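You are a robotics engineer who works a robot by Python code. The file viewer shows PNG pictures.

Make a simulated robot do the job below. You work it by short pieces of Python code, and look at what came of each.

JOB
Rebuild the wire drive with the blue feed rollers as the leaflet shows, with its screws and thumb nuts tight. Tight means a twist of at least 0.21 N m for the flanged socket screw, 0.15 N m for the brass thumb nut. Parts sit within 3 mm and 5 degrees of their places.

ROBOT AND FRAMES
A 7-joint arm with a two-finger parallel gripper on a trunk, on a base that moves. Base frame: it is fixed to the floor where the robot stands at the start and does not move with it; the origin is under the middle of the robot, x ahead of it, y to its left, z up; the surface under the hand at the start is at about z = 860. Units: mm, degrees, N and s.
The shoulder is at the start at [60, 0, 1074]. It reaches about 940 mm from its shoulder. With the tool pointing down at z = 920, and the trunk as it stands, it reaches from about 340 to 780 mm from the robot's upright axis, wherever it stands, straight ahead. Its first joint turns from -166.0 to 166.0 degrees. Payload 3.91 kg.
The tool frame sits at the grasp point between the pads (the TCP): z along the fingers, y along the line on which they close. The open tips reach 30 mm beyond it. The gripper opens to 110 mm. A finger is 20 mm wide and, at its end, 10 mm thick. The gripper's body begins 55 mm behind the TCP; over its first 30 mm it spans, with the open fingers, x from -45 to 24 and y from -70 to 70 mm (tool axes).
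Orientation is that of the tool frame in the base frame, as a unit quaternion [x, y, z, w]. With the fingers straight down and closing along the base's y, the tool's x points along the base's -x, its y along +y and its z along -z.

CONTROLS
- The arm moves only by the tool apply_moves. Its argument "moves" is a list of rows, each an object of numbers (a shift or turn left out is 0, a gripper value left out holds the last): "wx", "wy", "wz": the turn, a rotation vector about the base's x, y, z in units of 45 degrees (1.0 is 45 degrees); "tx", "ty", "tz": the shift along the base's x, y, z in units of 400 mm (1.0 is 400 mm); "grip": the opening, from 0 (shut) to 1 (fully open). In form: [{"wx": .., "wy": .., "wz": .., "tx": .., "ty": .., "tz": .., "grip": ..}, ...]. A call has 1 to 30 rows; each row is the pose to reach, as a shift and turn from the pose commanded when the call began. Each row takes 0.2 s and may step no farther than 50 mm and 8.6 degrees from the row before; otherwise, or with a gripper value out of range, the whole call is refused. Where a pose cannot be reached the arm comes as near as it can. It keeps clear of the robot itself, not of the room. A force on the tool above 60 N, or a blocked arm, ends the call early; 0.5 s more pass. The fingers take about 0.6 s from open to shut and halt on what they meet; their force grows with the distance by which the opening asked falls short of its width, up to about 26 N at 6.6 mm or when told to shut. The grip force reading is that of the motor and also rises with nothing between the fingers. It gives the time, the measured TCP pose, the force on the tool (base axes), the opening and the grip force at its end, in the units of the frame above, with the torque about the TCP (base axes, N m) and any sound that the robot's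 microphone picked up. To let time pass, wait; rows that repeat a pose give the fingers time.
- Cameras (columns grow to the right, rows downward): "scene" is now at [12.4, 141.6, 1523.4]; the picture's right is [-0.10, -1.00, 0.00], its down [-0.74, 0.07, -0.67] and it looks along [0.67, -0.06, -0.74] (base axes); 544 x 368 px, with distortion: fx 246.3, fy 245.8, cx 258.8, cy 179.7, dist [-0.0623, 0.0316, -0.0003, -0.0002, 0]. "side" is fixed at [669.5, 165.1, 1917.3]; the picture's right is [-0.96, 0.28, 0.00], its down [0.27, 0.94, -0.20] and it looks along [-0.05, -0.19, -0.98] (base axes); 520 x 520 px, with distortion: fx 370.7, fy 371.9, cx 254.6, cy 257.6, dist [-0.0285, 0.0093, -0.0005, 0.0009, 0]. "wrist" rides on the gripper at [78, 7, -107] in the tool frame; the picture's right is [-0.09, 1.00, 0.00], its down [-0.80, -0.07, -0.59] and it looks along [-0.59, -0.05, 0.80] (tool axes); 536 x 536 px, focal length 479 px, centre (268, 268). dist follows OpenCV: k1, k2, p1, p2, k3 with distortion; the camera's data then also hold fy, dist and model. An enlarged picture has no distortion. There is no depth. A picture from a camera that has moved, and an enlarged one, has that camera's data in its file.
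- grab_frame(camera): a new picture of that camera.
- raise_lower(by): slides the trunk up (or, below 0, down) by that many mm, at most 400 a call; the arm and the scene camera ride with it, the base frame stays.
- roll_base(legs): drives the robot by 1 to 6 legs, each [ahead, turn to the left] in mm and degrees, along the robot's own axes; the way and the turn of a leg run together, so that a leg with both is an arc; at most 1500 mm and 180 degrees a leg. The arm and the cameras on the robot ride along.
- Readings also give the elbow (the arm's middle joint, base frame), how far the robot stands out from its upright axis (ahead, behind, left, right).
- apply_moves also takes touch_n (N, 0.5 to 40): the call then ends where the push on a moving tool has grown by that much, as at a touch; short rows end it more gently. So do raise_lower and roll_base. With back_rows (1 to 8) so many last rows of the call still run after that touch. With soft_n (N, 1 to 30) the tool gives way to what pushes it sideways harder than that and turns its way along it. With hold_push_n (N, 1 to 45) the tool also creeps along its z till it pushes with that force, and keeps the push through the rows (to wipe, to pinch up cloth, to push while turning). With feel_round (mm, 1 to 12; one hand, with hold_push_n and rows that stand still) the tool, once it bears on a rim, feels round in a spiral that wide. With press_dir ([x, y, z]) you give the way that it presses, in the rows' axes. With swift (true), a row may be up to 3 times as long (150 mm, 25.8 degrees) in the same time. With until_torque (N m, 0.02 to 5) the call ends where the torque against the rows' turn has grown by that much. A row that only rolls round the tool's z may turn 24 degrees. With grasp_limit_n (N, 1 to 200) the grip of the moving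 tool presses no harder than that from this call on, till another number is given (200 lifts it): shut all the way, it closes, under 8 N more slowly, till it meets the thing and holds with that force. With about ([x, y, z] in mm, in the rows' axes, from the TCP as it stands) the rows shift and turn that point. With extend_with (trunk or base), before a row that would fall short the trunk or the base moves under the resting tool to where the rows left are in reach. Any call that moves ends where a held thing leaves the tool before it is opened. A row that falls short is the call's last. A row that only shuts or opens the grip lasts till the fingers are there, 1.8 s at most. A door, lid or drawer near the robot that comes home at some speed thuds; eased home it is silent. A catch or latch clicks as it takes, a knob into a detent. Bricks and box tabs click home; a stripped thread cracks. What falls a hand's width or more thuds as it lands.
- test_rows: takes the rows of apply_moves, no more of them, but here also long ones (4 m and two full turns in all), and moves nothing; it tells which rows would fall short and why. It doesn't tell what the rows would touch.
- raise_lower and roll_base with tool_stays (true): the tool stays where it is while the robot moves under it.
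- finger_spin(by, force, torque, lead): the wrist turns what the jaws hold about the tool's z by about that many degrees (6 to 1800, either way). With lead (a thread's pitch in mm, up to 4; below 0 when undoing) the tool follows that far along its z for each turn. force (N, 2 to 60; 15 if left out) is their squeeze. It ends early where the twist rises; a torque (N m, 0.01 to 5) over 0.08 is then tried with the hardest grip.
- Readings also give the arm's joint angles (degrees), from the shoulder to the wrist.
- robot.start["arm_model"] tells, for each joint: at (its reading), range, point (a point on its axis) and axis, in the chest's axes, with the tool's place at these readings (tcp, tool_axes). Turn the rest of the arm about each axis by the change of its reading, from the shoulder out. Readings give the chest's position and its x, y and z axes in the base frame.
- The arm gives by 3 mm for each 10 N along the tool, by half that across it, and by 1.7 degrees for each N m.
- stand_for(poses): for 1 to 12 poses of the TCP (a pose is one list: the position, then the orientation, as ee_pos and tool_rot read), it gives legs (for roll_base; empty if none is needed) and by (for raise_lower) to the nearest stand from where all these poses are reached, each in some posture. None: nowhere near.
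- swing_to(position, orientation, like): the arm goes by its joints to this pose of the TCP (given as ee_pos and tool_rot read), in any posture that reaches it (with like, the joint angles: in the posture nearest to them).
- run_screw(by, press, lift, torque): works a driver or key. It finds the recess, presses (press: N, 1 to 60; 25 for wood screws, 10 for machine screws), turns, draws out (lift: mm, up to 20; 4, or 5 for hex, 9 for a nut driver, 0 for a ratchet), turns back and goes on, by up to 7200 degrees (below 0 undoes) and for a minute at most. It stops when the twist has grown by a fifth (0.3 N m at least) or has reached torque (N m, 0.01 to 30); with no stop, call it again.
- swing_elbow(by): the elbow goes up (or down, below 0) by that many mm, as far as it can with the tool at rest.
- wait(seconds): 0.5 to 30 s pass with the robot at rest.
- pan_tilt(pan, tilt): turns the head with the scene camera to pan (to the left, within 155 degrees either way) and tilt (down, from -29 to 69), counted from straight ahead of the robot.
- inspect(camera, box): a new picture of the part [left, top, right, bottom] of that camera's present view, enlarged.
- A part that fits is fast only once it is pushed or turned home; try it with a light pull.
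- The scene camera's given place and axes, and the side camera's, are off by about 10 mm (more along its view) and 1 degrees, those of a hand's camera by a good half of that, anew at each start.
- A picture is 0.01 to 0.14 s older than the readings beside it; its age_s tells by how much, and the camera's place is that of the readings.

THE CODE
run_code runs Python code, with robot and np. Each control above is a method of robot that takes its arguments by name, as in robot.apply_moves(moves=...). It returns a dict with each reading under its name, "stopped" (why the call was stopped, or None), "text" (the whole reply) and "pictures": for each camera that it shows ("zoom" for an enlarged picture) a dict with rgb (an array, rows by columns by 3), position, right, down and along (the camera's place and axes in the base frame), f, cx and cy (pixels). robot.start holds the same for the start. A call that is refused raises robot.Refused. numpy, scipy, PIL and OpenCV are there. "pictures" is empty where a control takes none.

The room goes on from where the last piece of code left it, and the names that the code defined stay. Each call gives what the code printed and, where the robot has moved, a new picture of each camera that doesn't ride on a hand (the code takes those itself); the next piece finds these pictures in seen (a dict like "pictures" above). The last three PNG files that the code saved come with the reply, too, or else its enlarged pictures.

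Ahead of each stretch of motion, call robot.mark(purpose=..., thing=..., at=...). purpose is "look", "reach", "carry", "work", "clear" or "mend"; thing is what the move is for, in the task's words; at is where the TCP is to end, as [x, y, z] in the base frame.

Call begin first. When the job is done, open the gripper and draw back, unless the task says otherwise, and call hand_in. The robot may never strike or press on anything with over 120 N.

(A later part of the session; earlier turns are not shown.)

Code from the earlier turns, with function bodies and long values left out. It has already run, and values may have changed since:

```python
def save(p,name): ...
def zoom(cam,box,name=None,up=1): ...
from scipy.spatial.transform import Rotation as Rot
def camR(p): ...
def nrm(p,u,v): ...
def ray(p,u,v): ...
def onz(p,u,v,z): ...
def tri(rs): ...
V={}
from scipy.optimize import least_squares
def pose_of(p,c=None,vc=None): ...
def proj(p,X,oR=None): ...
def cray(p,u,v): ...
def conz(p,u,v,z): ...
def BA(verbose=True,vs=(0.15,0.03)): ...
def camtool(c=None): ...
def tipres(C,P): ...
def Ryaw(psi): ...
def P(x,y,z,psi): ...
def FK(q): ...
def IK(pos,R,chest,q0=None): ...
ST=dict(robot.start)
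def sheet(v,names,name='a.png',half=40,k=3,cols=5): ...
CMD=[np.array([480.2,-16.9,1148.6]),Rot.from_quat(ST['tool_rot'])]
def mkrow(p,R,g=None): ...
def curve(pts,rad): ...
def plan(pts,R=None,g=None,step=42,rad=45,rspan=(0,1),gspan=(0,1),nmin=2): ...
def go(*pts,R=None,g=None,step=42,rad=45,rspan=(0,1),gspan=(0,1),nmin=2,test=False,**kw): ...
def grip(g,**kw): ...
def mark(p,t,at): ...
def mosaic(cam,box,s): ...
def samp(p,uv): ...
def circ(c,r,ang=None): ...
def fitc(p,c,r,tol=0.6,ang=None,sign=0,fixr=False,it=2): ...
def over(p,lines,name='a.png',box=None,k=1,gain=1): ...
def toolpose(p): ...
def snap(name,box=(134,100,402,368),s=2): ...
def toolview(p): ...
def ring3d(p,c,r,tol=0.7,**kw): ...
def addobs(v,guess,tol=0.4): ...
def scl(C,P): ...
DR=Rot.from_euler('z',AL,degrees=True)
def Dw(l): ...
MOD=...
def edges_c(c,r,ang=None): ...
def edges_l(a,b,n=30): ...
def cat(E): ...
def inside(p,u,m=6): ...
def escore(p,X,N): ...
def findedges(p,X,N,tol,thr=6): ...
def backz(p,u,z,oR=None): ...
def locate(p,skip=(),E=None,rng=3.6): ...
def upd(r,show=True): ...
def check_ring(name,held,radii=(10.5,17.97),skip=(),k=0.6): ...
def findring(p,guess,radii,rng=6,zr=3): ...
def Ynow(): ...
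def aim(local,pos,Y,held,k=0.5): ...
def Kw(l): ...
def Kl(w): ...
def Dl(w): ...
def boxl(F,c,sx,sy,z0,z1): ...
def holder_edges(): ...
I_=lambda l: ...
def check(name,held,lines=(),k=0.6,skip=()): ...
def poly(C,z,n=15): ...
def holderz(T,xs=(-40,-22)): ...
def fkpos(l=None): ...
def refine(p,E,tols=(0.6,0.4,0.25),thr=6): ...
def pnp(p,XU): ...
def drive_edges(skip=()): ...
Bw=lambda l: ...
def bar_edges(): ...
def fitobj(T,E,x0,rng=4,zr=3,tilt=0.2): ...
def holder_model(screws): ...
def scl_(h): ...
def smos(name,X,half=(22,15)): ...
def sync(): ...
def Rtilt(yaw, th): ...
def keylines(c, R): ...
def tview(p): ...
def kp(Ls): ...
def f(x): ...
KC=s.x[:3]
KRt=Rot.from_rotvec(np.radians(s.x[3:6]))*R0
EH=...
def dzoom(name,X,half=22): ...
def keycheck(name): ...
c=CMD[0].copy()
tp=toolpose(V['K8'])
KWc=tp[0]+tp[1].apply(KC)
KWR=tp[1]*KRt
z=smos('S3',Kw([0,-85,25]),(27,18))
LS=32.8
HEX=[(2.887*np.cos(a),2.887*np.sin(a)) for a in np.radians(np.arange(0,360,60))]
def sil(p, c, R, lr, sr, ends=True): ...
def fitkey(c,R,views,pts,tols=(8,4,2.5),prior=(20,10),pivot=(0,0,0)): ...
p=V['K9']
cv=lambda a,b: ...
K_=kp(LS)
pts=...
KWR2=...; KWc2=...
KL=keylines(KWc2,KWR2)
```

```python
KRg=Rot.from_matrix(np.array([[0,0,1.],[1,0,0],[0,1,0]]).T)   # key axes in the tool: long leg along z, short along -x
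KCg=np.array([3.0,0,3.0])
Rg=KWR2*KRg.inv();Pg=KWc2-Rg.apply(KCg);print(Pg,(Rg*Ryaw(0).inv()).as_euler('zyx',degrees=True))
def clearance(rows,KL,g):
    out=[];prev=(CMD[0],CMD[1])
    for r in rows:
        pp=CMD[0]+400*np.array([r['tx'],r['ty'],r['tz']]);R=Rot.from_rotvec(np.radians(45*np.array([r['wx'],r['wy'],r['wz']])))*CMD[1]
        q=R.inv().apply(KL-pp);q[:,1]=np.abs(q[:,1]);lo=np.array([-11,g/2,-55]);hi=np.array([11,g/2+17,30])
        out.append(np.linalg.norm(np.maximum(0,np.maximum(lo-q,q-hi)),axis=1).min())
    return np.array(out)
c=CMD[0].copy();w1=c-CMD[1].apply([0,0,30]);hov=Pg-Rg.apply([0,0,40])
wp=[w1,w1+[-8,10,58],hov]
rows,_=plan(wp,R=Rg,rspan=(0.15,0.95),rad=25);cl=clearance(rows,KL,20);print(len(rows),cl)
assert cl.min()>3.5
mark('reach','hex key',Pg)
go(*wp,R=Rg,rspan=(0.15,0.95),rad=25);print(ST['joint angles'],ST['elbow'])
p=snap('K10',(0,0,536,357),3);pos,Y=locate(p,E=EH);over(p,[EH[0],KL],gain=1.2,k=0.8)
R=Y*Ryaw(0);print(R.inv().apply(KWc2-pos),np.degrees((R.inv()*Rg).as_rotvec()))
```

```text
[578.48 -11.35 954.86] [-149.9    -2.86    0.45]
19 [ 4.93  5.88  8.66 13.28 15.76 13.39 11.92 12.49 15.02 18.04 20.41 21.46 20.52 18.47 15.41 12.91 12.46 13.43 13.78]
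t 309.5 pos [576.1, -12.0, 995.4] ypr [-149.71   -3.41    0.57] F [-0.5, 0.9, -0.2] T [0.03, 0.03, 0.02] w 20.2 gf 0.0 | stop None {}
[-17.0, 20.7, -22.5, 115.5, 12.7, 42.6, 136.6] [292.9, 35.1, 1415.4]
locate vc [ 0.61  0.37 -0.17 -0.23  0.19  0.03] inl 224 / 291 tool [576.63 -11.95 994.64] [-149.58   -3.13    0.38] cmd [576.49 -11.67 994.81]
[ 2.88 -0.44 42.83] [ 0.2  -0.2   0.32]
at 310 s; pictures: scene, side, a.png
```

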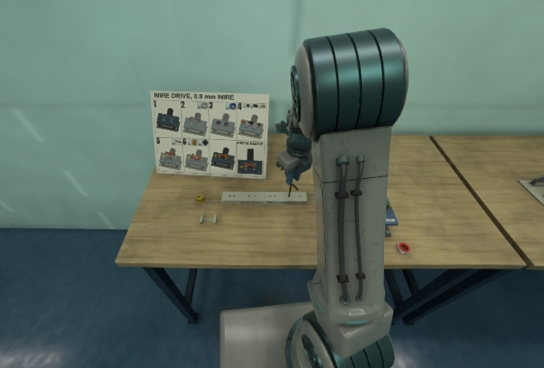

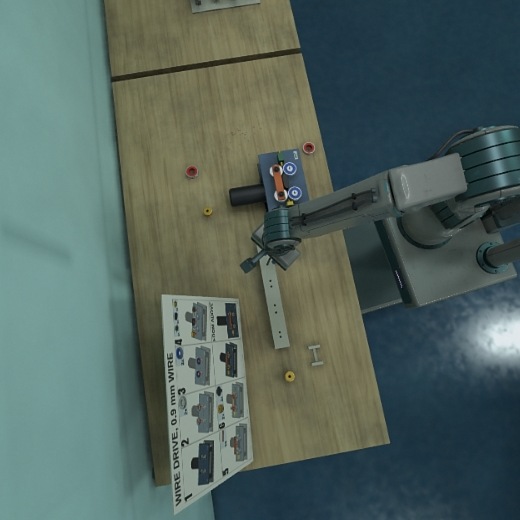

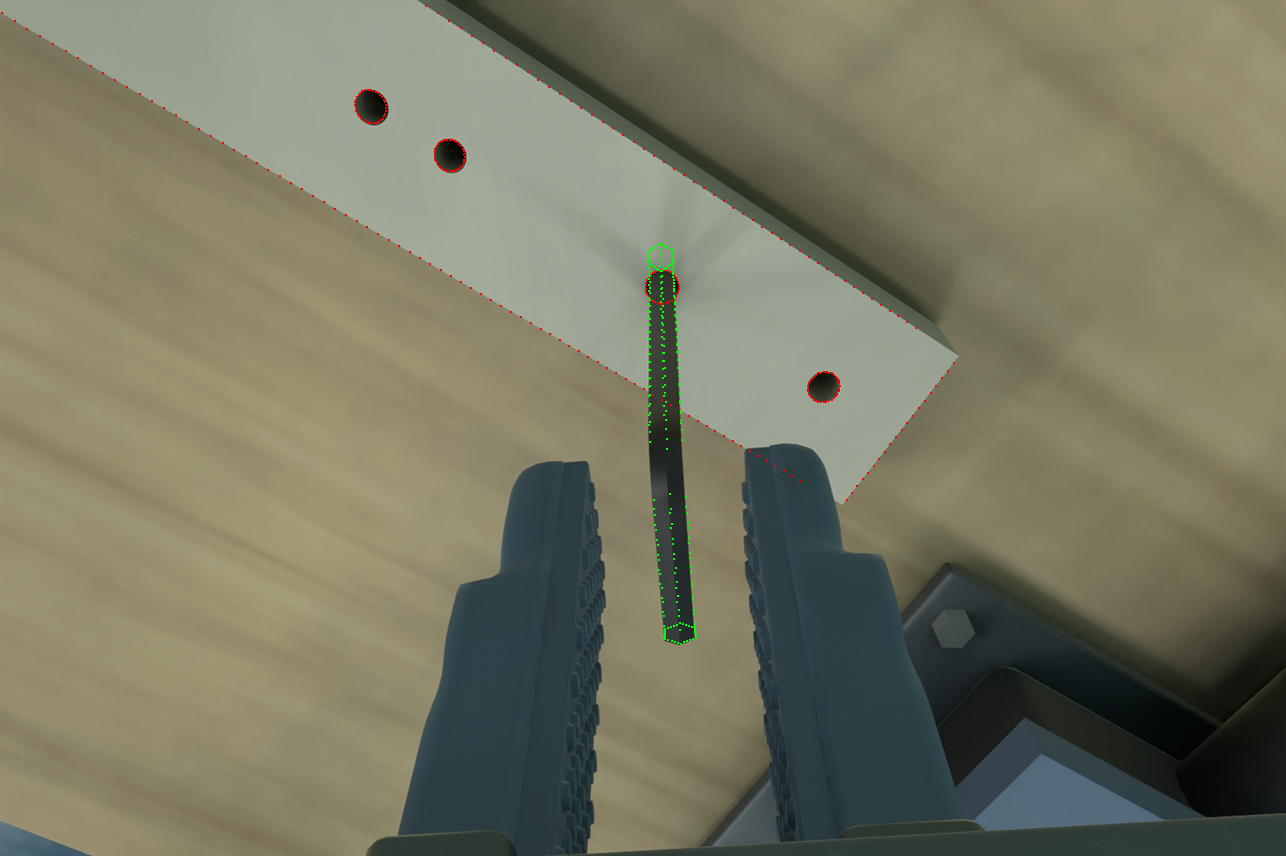

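```python
CMD[1]=Rot.concatenate([R,Rot.from_quat(ST['tool_rot'])]).mean()
go(Pg+Rg.apply([0,-0.2,0]),R=Rg,step=15)
grip(0)
p=snap('K11',(0,0,536,357),3);pos,Y=locate(p,E=EH);R=Y*Ryaw(0)
z=smos('S4',Kw([0,-85,25]),(27,18));locate(z,E=EH,rng=2)
KWc3,KWR3=fitkey(KWc2,KWR2,[(p,(45,66),None),(z,(40,66),(20,30))],[],tols=(5,3,2.5),prior=(0.3,1),pivot=(82,0,0))
KL=keylines(KWc3,KWR3);over(p,[KL],gain=1.3,box=(600,350,1100,1000),k=1.5);over(z,[KL],'b.png',k=2,gain=1.4)
KC2=R.inv().apply(KWc3-pos);KR2=R.inv()*KWR3;print(KC2,np.degrees((KR2*KRg.inv()).as_rotvec()),KC2+KR2.apply([92.6,0,0]))
```

```text
t 310.8 pos [577.9, -12.4, 955.3] ypr [-150.19   -2.8     0.63] F [0.0, 0.2, 0.6] T [-0.02, 0.0, -0.01] w 20.2 gf 0.0 | stop None {}
t 311.4 pos [577.7, -12.2, 955.7] ypr [-150.19   -2.8     0.63] F [0.7, -0.2, 0.0] T [0.03, 0.01, 0.0] w 4.7 gf 26.2 | stop None {'mean force': [0.16, -0.12, -0.14]}
locate vc [-0.31  1.17 -0.68 -0.14  0.22  0.06] inl 217 / 287 tool [578.28 -11.61 955.65] [-150.06   -2.54    0.45] cmd [578.38 -11.18 954.86]
locate vc [ 2.64 -0.19  3.82  0.03  0.31 -0.04] inl 135 / 288 tool [ 164.74  130.82 1436.83] [155.6  -77.44 -28.78] cmd [578.38 -11.18 954.86]
fitkey [ 0.11  0.05  2.03 -0.15  0.41 -1.65] inl 0.93 pts []
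[ 4.14 -0.09  1.76] [-0.15 -0.17  1.48] [ 3.85  0.16 94.36]
at 311 s; pictures: scene, side, a.png, b.png
```

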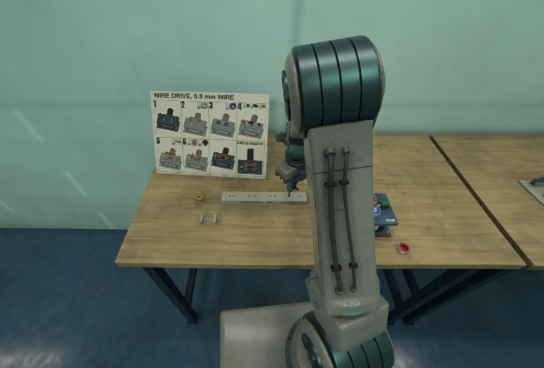

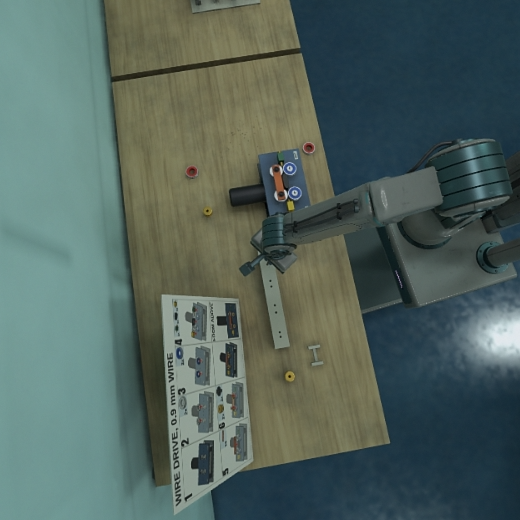

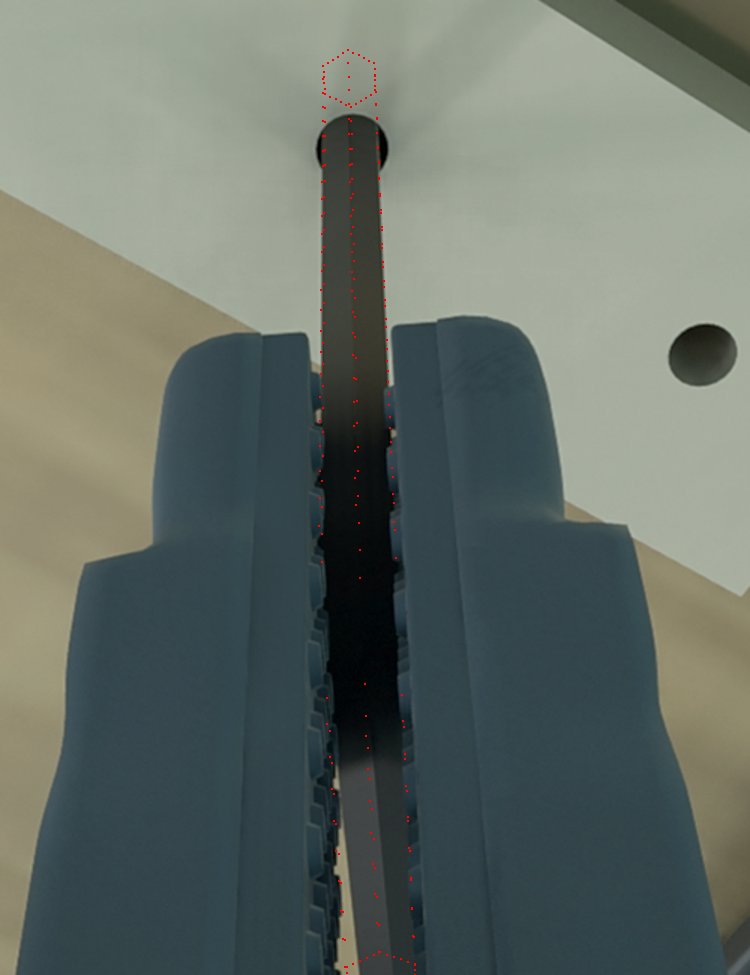

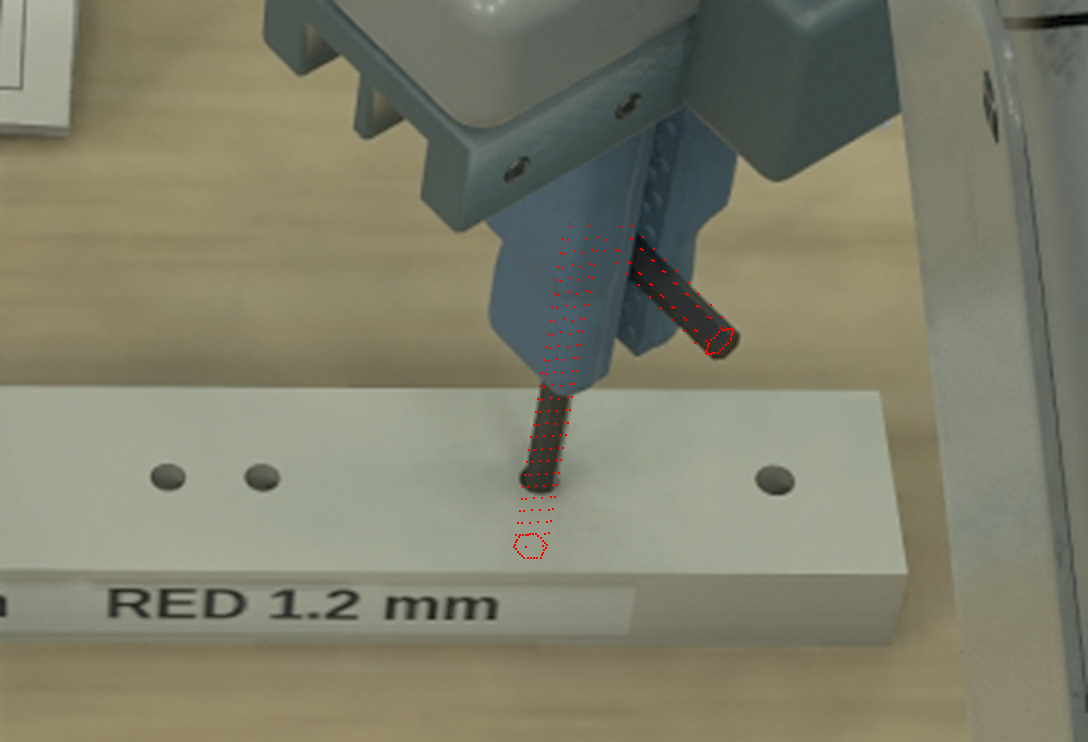

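```python
KC2=R.inv().apply(KWc2+[0,0,0.3]-pos);KC2[1]=0;a=np.degrees((R.inv()*KWR2*KRg.inv()).as_rotvec());KR2=Rot.from_rotvec(np.radians([0,a[1],0]))*KRg;print(KC2,a)
REG=(pos.copy(),R)
def hexang(p,c,uvs):
    A=[]
    for uv in uvs:
        d=conz(p,uv[0]/3+719.7,uv[1]/3+499.7,c[2])-c;A.append(np.degrees(np.arctan2(d[1],d[0]))%60);print(round(np.linalg.norm(d),2),round(A[-1],1),end=' | ')
    print()
hexang(V['W33'],Dw([19,-36,29.4]),[(281,497),(432,487),(313,557),(391,564)])
hexang(V['W37'],Dw([19,36,29.4]),[(279,490),(432,487),(311,554),(391,560)])
mark('carry','hex key',Dw([19,36,126]))
r=go(CMD[0]-CMD[1].apply([0,0,27]),step=6,touch_n=6)
p=snap('K12',(224,110,313,199),6);T=tview(p);over(T,[keylines(KC2,KR2)],gain=1.5,k=2)
```

```text
[3.3  0.   3.49] [-0.16  0.28 -0.17]
2.78 53.8 | 2.89 16.8 | 2.71 55.9 | 2.84 59.2 | 
2.87 52.4 | 2.84 14.0 | 2.79 55.4 | 2.82 59.5 | 
t 313.5 pos [576.4, -10.5, 982.0] ypr [-150.19   -2.91    0.66] F [-0.6, 0.4, -0.4] T [-0.01, -0.01, -0.01] w 4.7 gf 25.9 | stop None {}
at 314 s; pictures: scene, side, a.png
```

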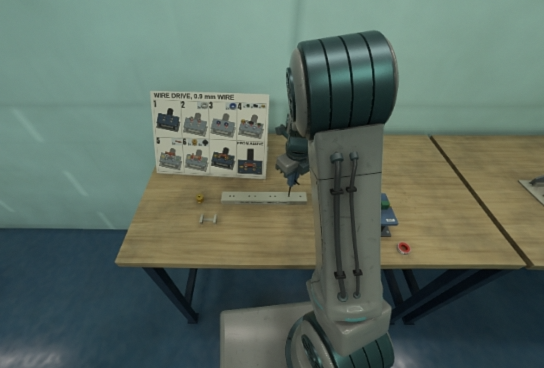

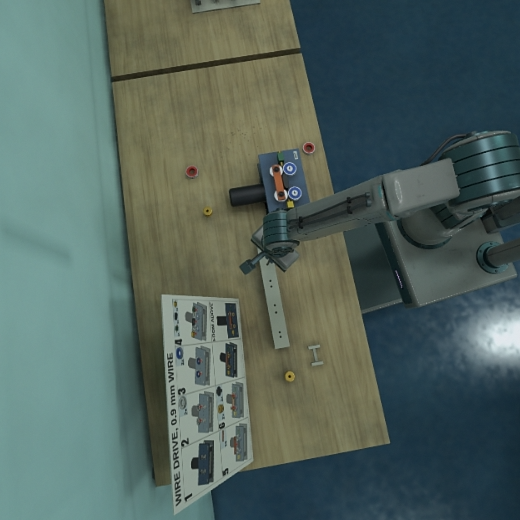

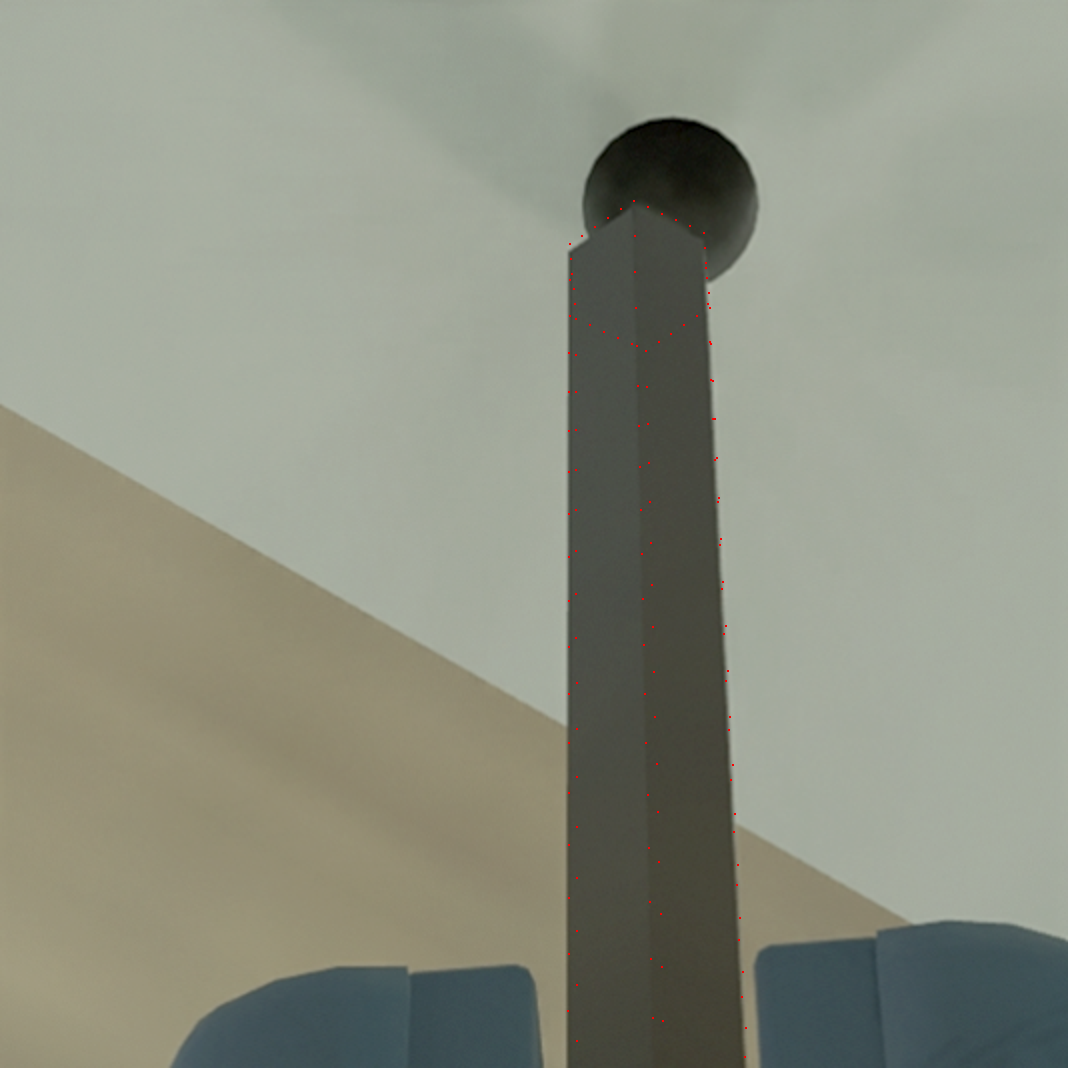

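```python
KC2+=[-0.12,-0.06,-0.2];tip2=KC2+KR2.apply([92.6,0,0]);print(tip2)
def Rkey(yaw): return Ryaw(yaw)*KRg*KR2.inv()
CMD[1]=Rot.concatenate([REG[1],Rot.from_quat(ST['tool_rot'])]).mean()
Rn=Rkey(-122);hv=Dw([19,36,29.6+9])-Rn.apply(tip2);c=CMD[0].copy();print(hv)
go([c[0],c[1],1095],hv+[0,0,30],hv,R=Rn,rad=35,rspan=(0.1,0.9))
upd(robot.wait(seconds=0.5))
for n in ['tRL','tRR']: MOD.pop(n,None)
def socket(name,y,ang,show=True):
    p=snap(name,(0,0,536,357),3);pos,Y=locate(p);R=Y*Ryaw(0)
    q=snap(name+'z',(228,85,317,174),6);q['vc']=p['vc'].copy();q['position']=p['position'];q['right'],q['down'],q['along']=p['right'],p['down'],p['along']
    s0=Dw([19,y,22]);hx=lambda z:poly(circ(s0,2.95,np.arange(ang,ang+360,60))[:,:2],s0[2]+z,8)
    l=Dl(pos+R.apply(tip2));print('tip',l,'axis',np.degrees(R.apply(KR2.apply([1,0,0]))[:2]))
    over(q,scl_(s0)[:2]+[hx(7.3),hx(4),keylines(pos+R.apply(KC2),R*KR2)],'b.png',box=(140,60,440,360),k=3.6,gain=2.2)
    over(p,[],k=0.6);return pos,R,l
pos,R,l=socket('T1',36,58)
```

```text
[ 3.63 -0.06 95.89]
[ 500.13 -172.44 1066.4 ]
t 316.1 pos [502.2, -173.9, 1065.7] ypr [-121.85    0.41    0.03] F [-0.2, -0.6, -1.2] T [0.03, 0.01, -0.01] w 4.7 gf 26.4 | stop None {}
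t 316.6 pos [502.3, -173.4, 1065.9] ypr [-121.85    0.41    0.03] F [0.1, 0.2, -0.7] T [0.0, -0.01, 0.02] w 4.7 gf 26.1 | stop None {'mean force': [-0.41, 0.14, -0.14]}
locate vc [ 0.89  2.14 -1.14 -0.25  0.05  0.05] inl 194 / 376 tool [ 501.3  -172.12 1066.18] [-121.75    0.47   -0.19] cmd [ 500.13 -172.44 1066.4 ]
tip [19.57 36.46 38.37] axis [-0.32  0.04]
at 317 s; pictures: scene, side, b.png, a.png
```

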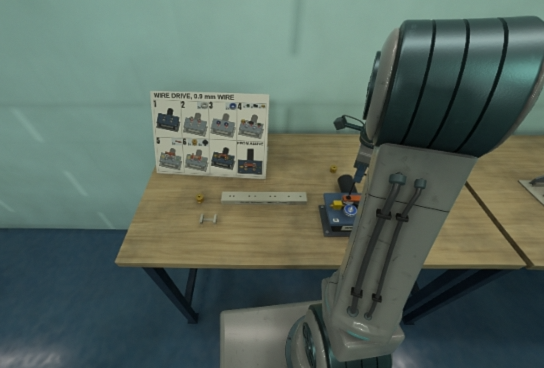

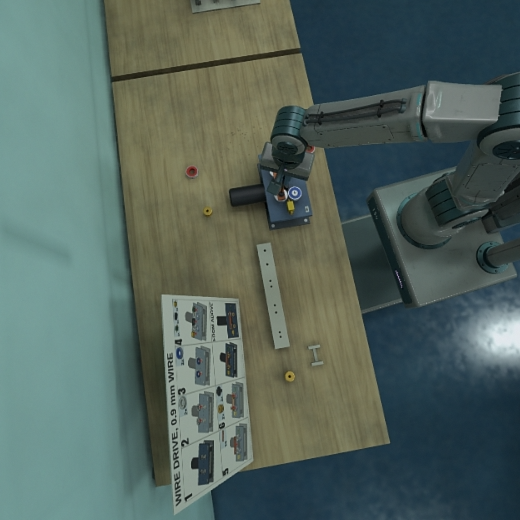

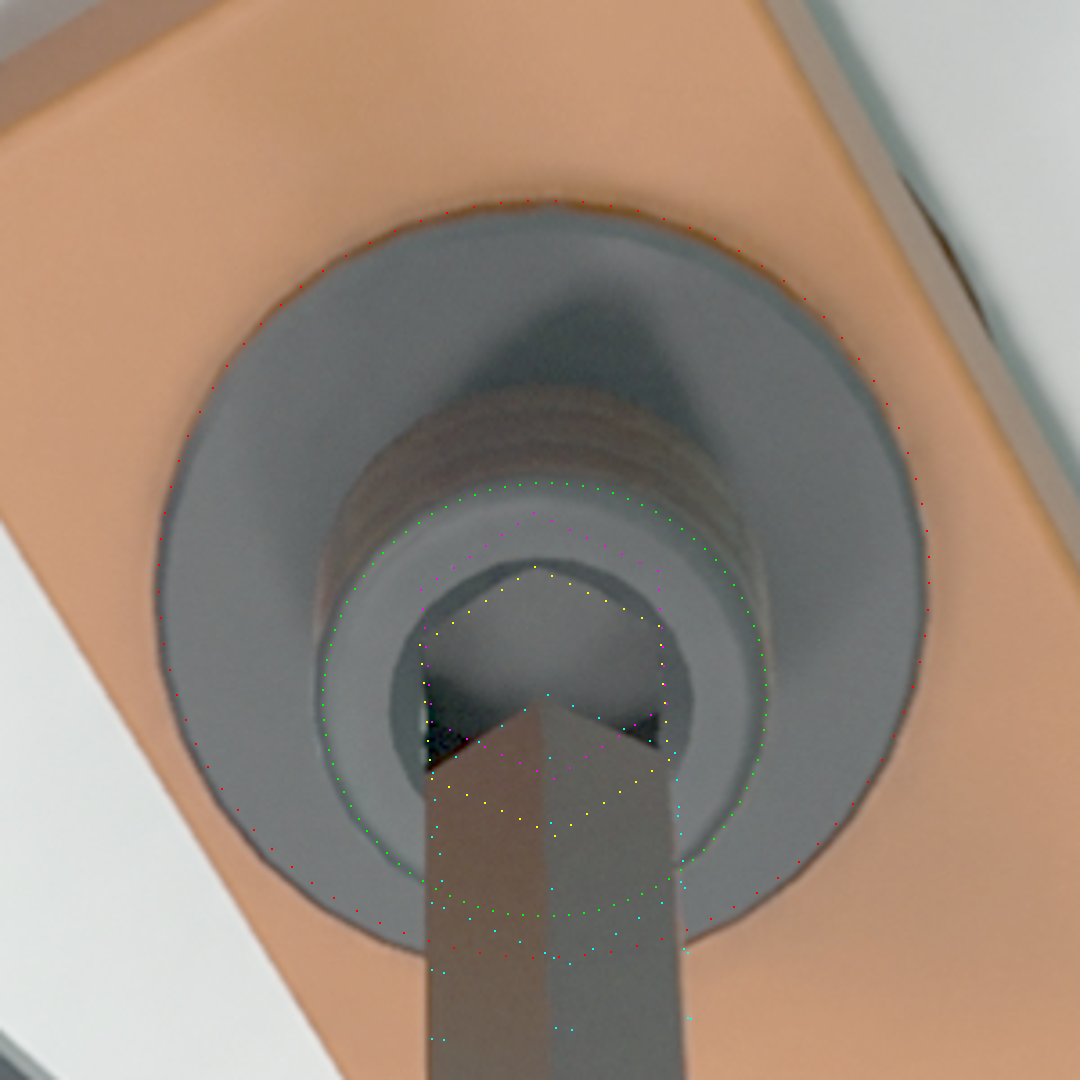

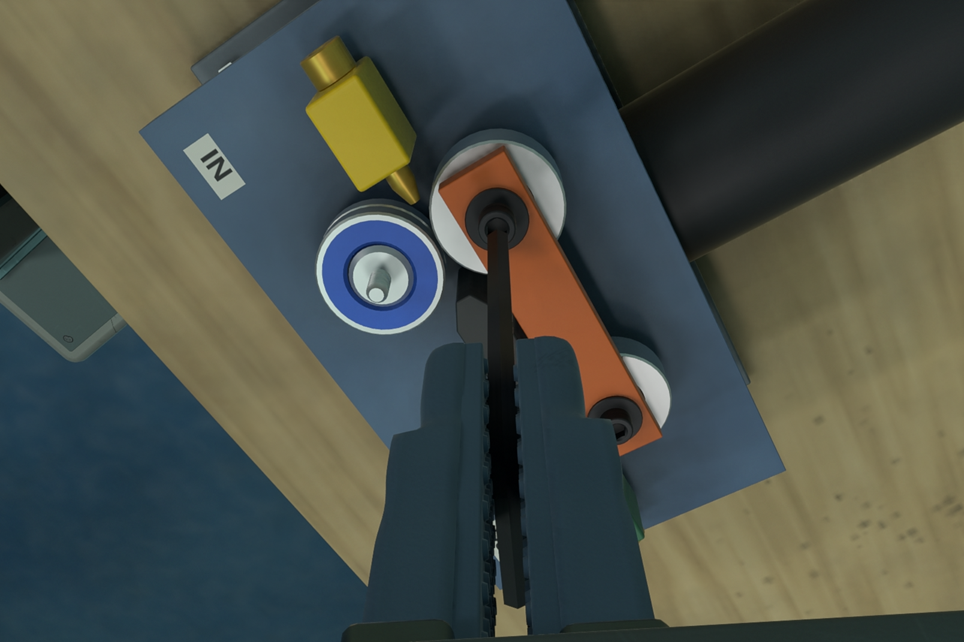

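```python
KC2+=[-0.1,-0.08,0];tip2=KC2+KR2.apply([92.6,0,0])
go(CMD[0]+DR.apply([-0.3,-0.2,30.8-l[2]]),step=3)
pos,R,l=socket('T2',36,58)
```

```text
t 317.8 pos [499.9, -173.4, 1057.9] ypr [-121.85    0.41    0.03] F [0.6, -0.8, 0.0] T [-0.01, 0.01, -0.02] w 4.7 gf 26.2 | stop None {}
locate vc [-0.68  1.88  0.03 -0.24  0.03 -0.01] inl 193 / 377 tool [ 500.45 -172.06 1058.07] [-121.76    0.51   -0.19] cmd [ 499.81 -172.61 1058.83]
tip [18.54 36.38 30.27] axis [-0.36  0.05]
at 318 s; pictures: scene, side, b.png, a.png
```

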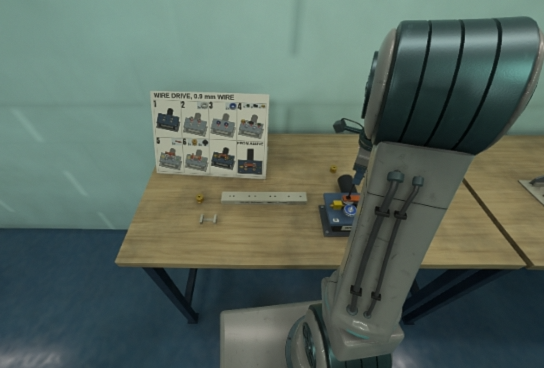

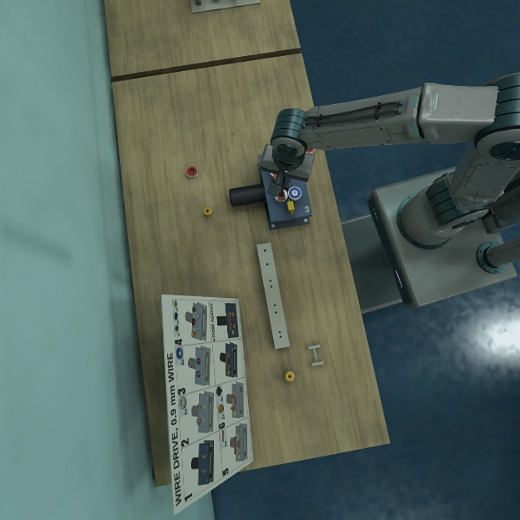

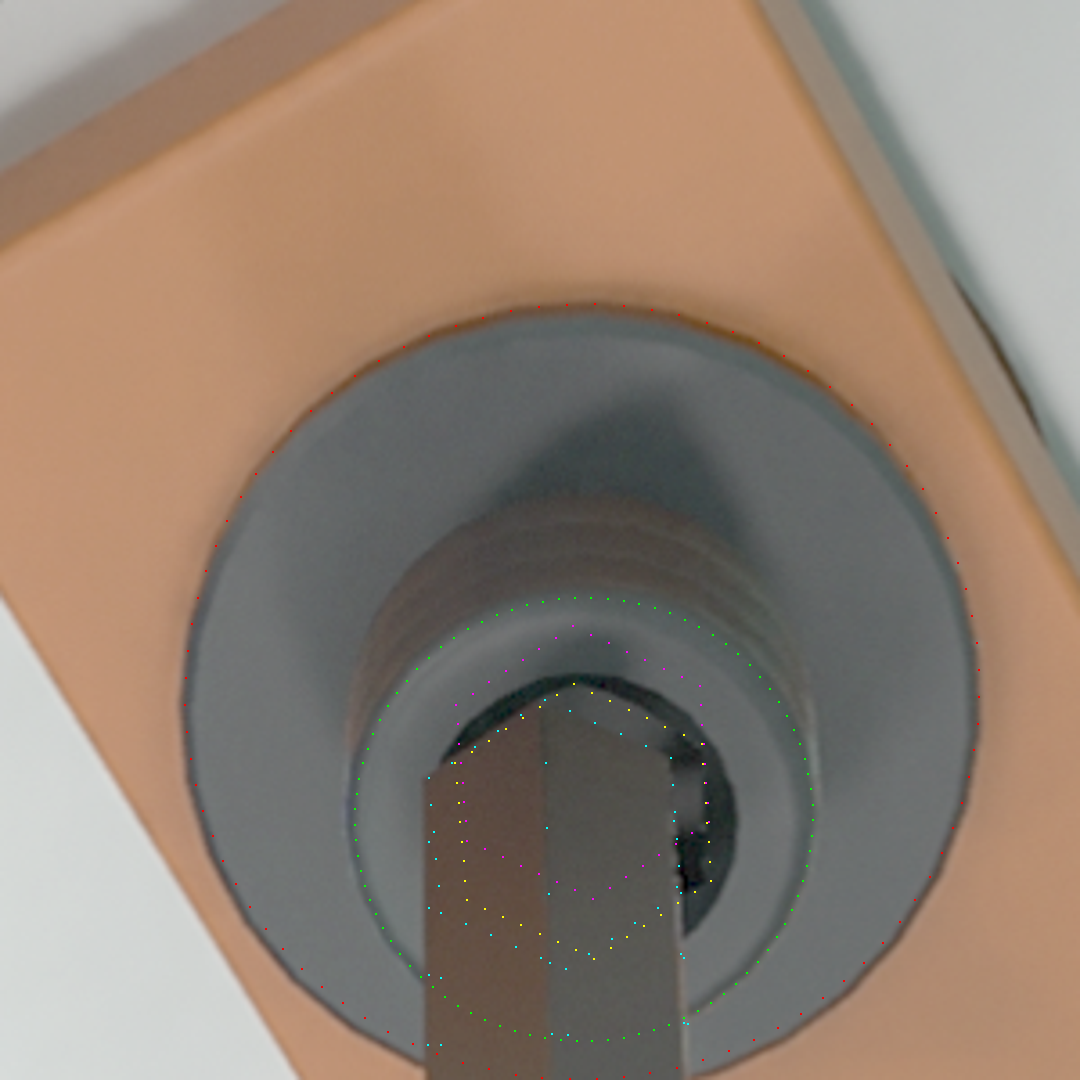

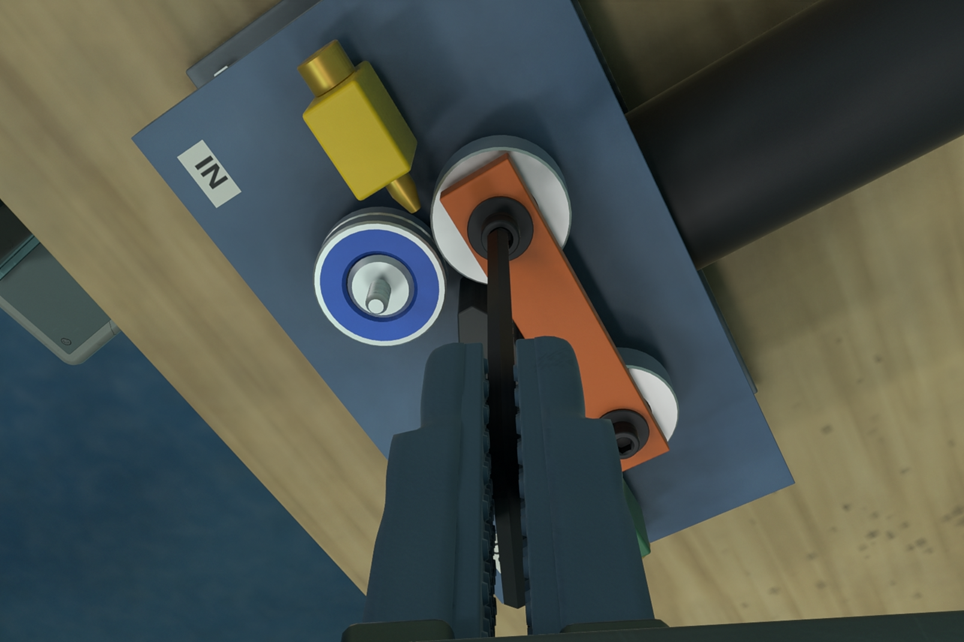

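```python
c=CMD[0]+DR.apply([0.4,-0.3,0])
mark('work','flanged socket screw',c-[0,0,4])
r=go(c,c-[0,0,5.5],step=1.0,rad=0.1,touch_n=5)
pos,R,l=socket('T3',36,58)
```

```text
t 319.8 pos [501.3, -172.7, 1053.9] ypr [-121.85    0.41    0.03] F [0.0, -0.5, 2.5] T [-0.02, -0.01, -0.03] w 4.7 gf 25.8 | stop None {}
locate vc [-0.14  2.46 -0.62 -0.36  0.01  0.05] inl 203 / 378 tool [ 500.81 -172.42 1053.46] [-121.72    0.46   -0.24] cmd [ 500.18 -172.95 1053.33]
tip [19.01 35.98 25.66] axis [-0.32 -0.  ]
at 320 s; pictures: scene, side, b.png, a.png
```

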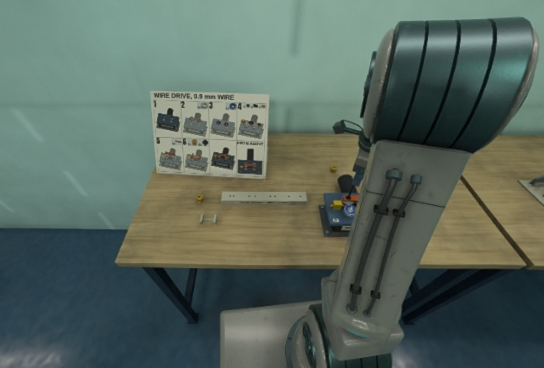

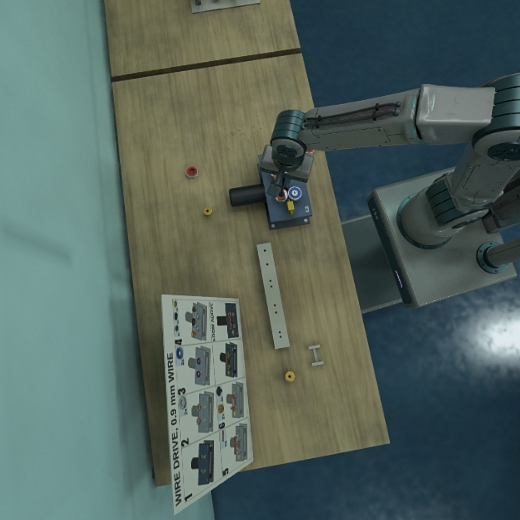

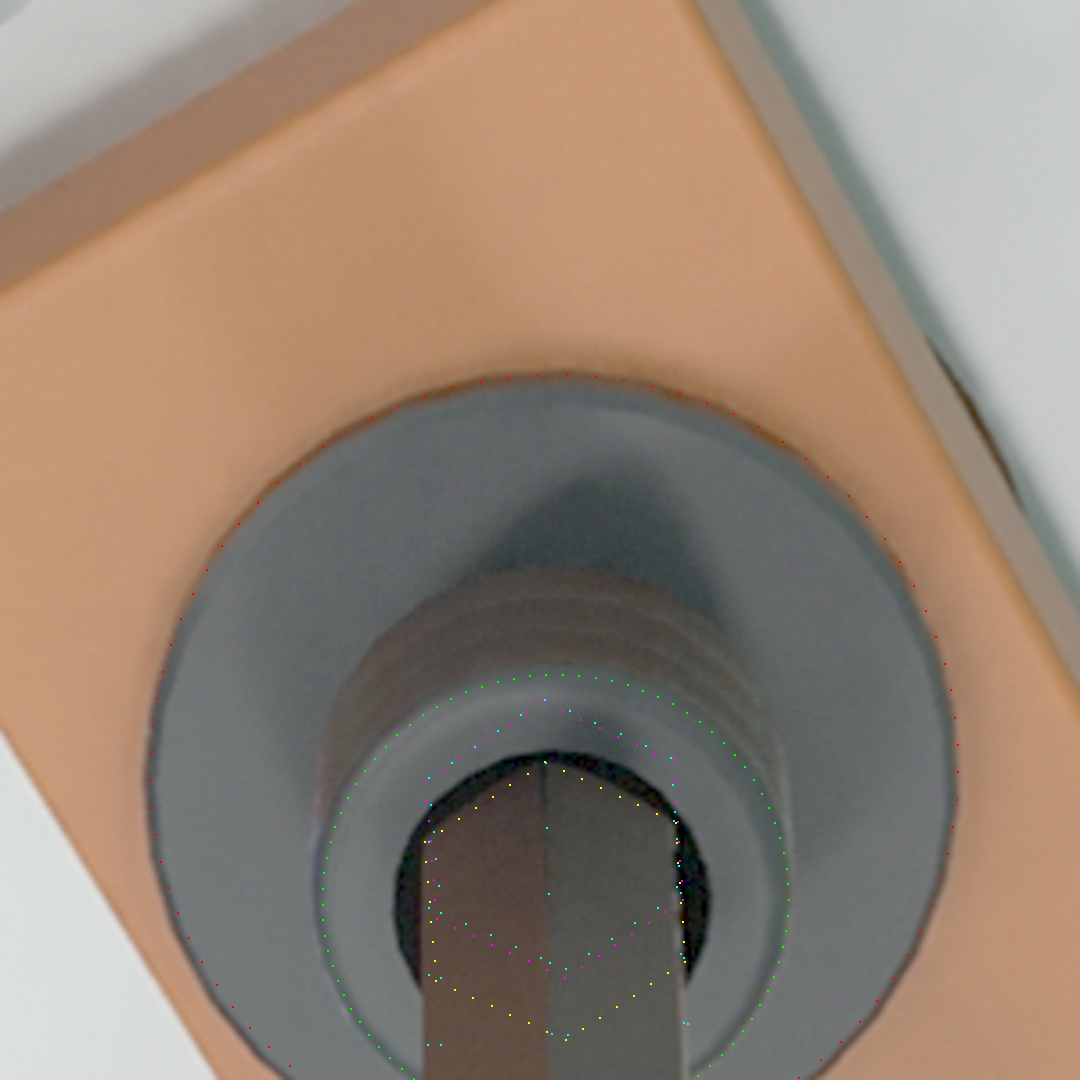

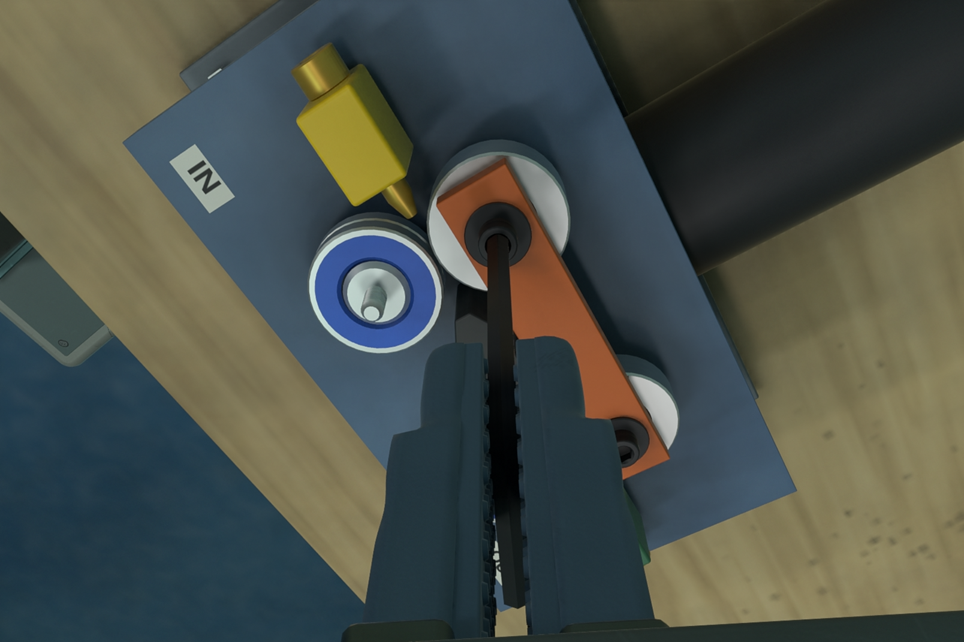

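```python
def yawof(R): 
    x=R.apply([-1,0,0]);return np.degrees(np.arctan2(x[1],x[0]))
def turnkey(deg,n,dz=0,**kw):
    ab=CMD[1].apply(tip2);rows=[dict(wz=deg*(i+1)/n/45,tz=dz*min(1,(i+1)/2)/400) for i in range(n)]
    y0=yawof(Rot.from_quat(ST['tool_rot']))
    r=upd(robot.apply_moves(moves=rows,about=[float(a) for a in ab],**kw))
    d=deg if not r['stopped'] else (yawof(Rot.from_quat(ST['tool_rot']))-y0+180)%360-180
    Rz=Rot.from_euler('z',d,degrees=True);CMD[0]=CMD[0]+ab-Rz.apply(ab)+[0,0,dz];CMD[1]=Rz*CMD[1];print('turned',d);return r
r=turnkey(-30,20,dz=-0.6,until_torque=0.28)
pos,R,l=socket('T4',36,58)
```

```text
t 324.9 pos [498.3, -173.1, 1053.9] ypr [-141.1     0.37    0.36] F [0.8, 0.4, 1.1] T [0.0, 0.04, 0.2] w 4.7 gf 25.8 | stop stopped in row 14: the torque grew by the amount asked; the commanded pose is now the measured one {}
turned -19.254913960696285
locate vc [ 0.83  1.71 -1.13 -0.26 -0.09 -0.  ] inl 227 / 394 tool [ 499.41 -171.91 1053.79] [-141.06    0.34    0.11] cmd [ 499.38 -172.3  1052.73]
tip [18.71 36.3  25.99] axis [-0.12  0.29]
at 325 s; pictures: scene, side, b.png, a.png
```

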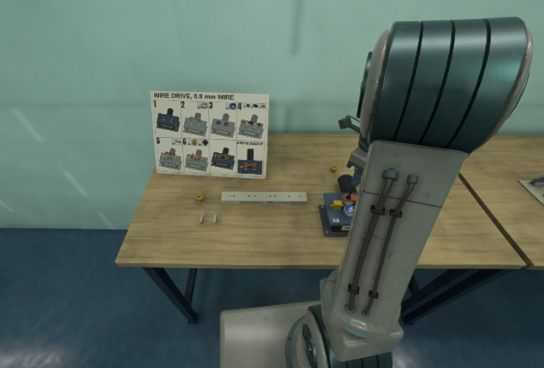

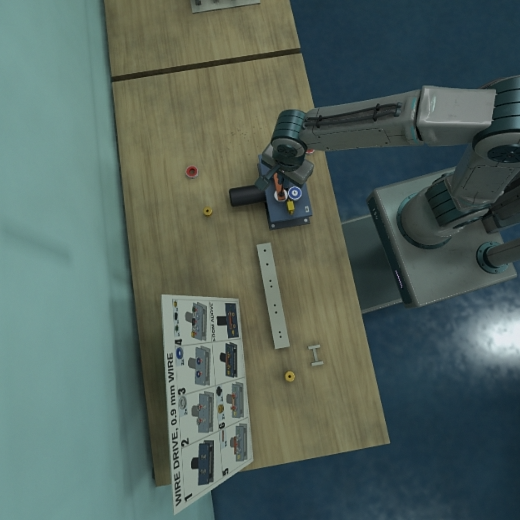

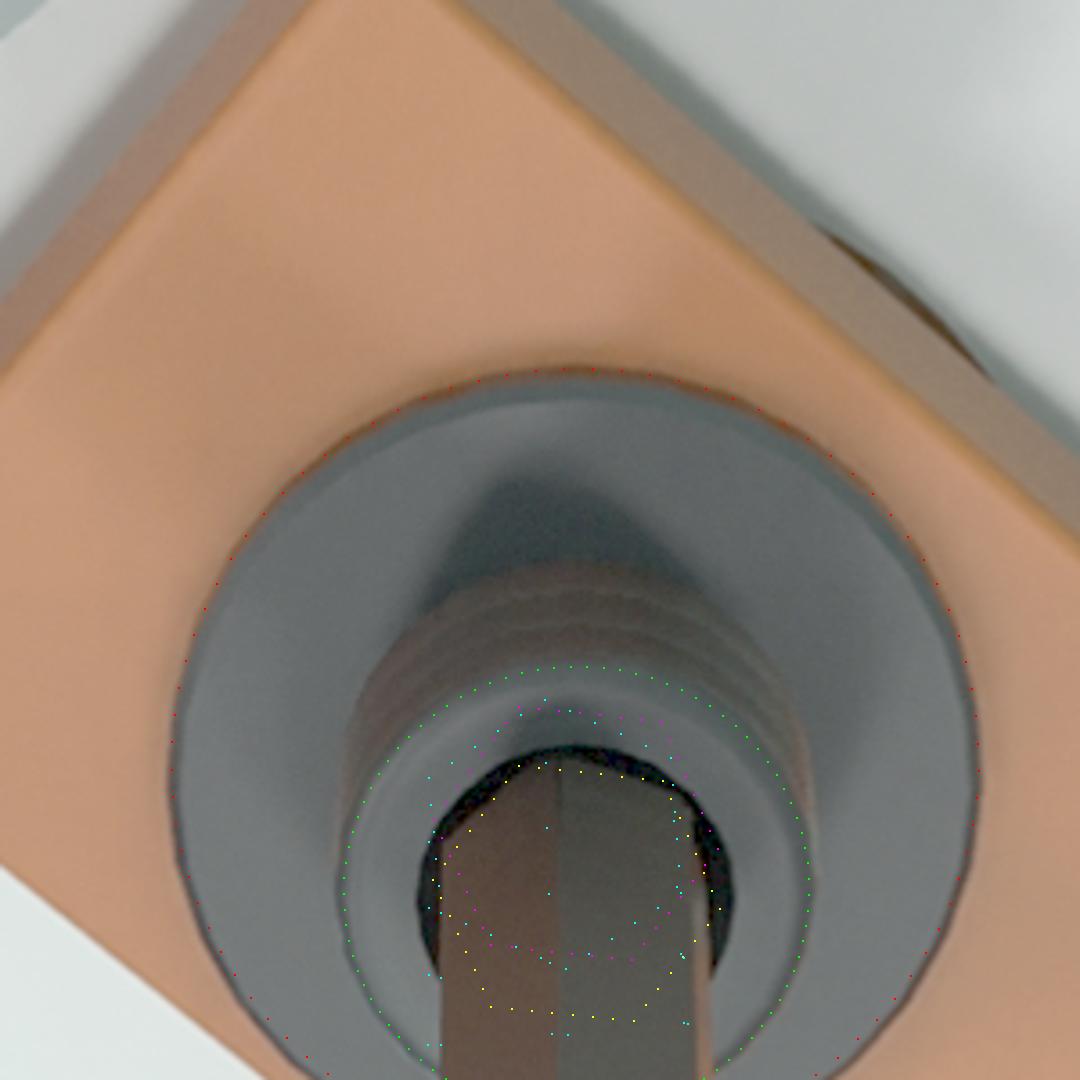

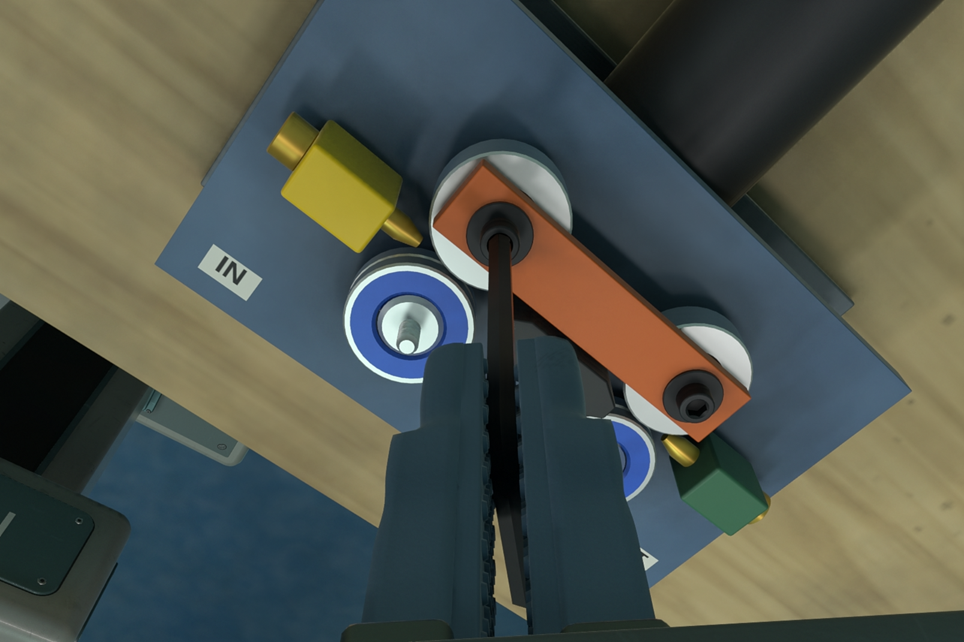

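```python
CMD[0]=pos.copy()
r=turnkey(-6,5,dz=-0.6)
upd(robot.wait(seconds=0.5))
pos,R,l=socket('T5',36,38)
```

```text
t 326.1 pos [498.2, -172.9, 1053.8] ypr [-147.01    0.63    0.53] F [-0.3, -0.5, 0.5] T [0.09, 0.06, 0.36] w 4.8 gf 25.9 | stop None {}
turned -6
t 326.6 pos [498.0, -173.0, 1053.8] ypr [-147.48    0.38    0.49] F [1.0, 1.5, 0.0] T [0.04, 0.13, 0.37] w 4.8 gf 26.3 | stop None {'mean force': [-0.25, 0.34, -0.1]}
locate vc [-0.06  1.46 -0.46 -0.21  0.3   0.26] inl 255 / 399 tool [ 499.19 -171.64 1053.65] [-147.04    0.47    0.29] cmd [ 499.21 -171.66 1053.19]
tip [18.47 36.56 25.86] axis [-0.23  0.45]
at 327 s; pictures: scene, side, b.png, a.png
```

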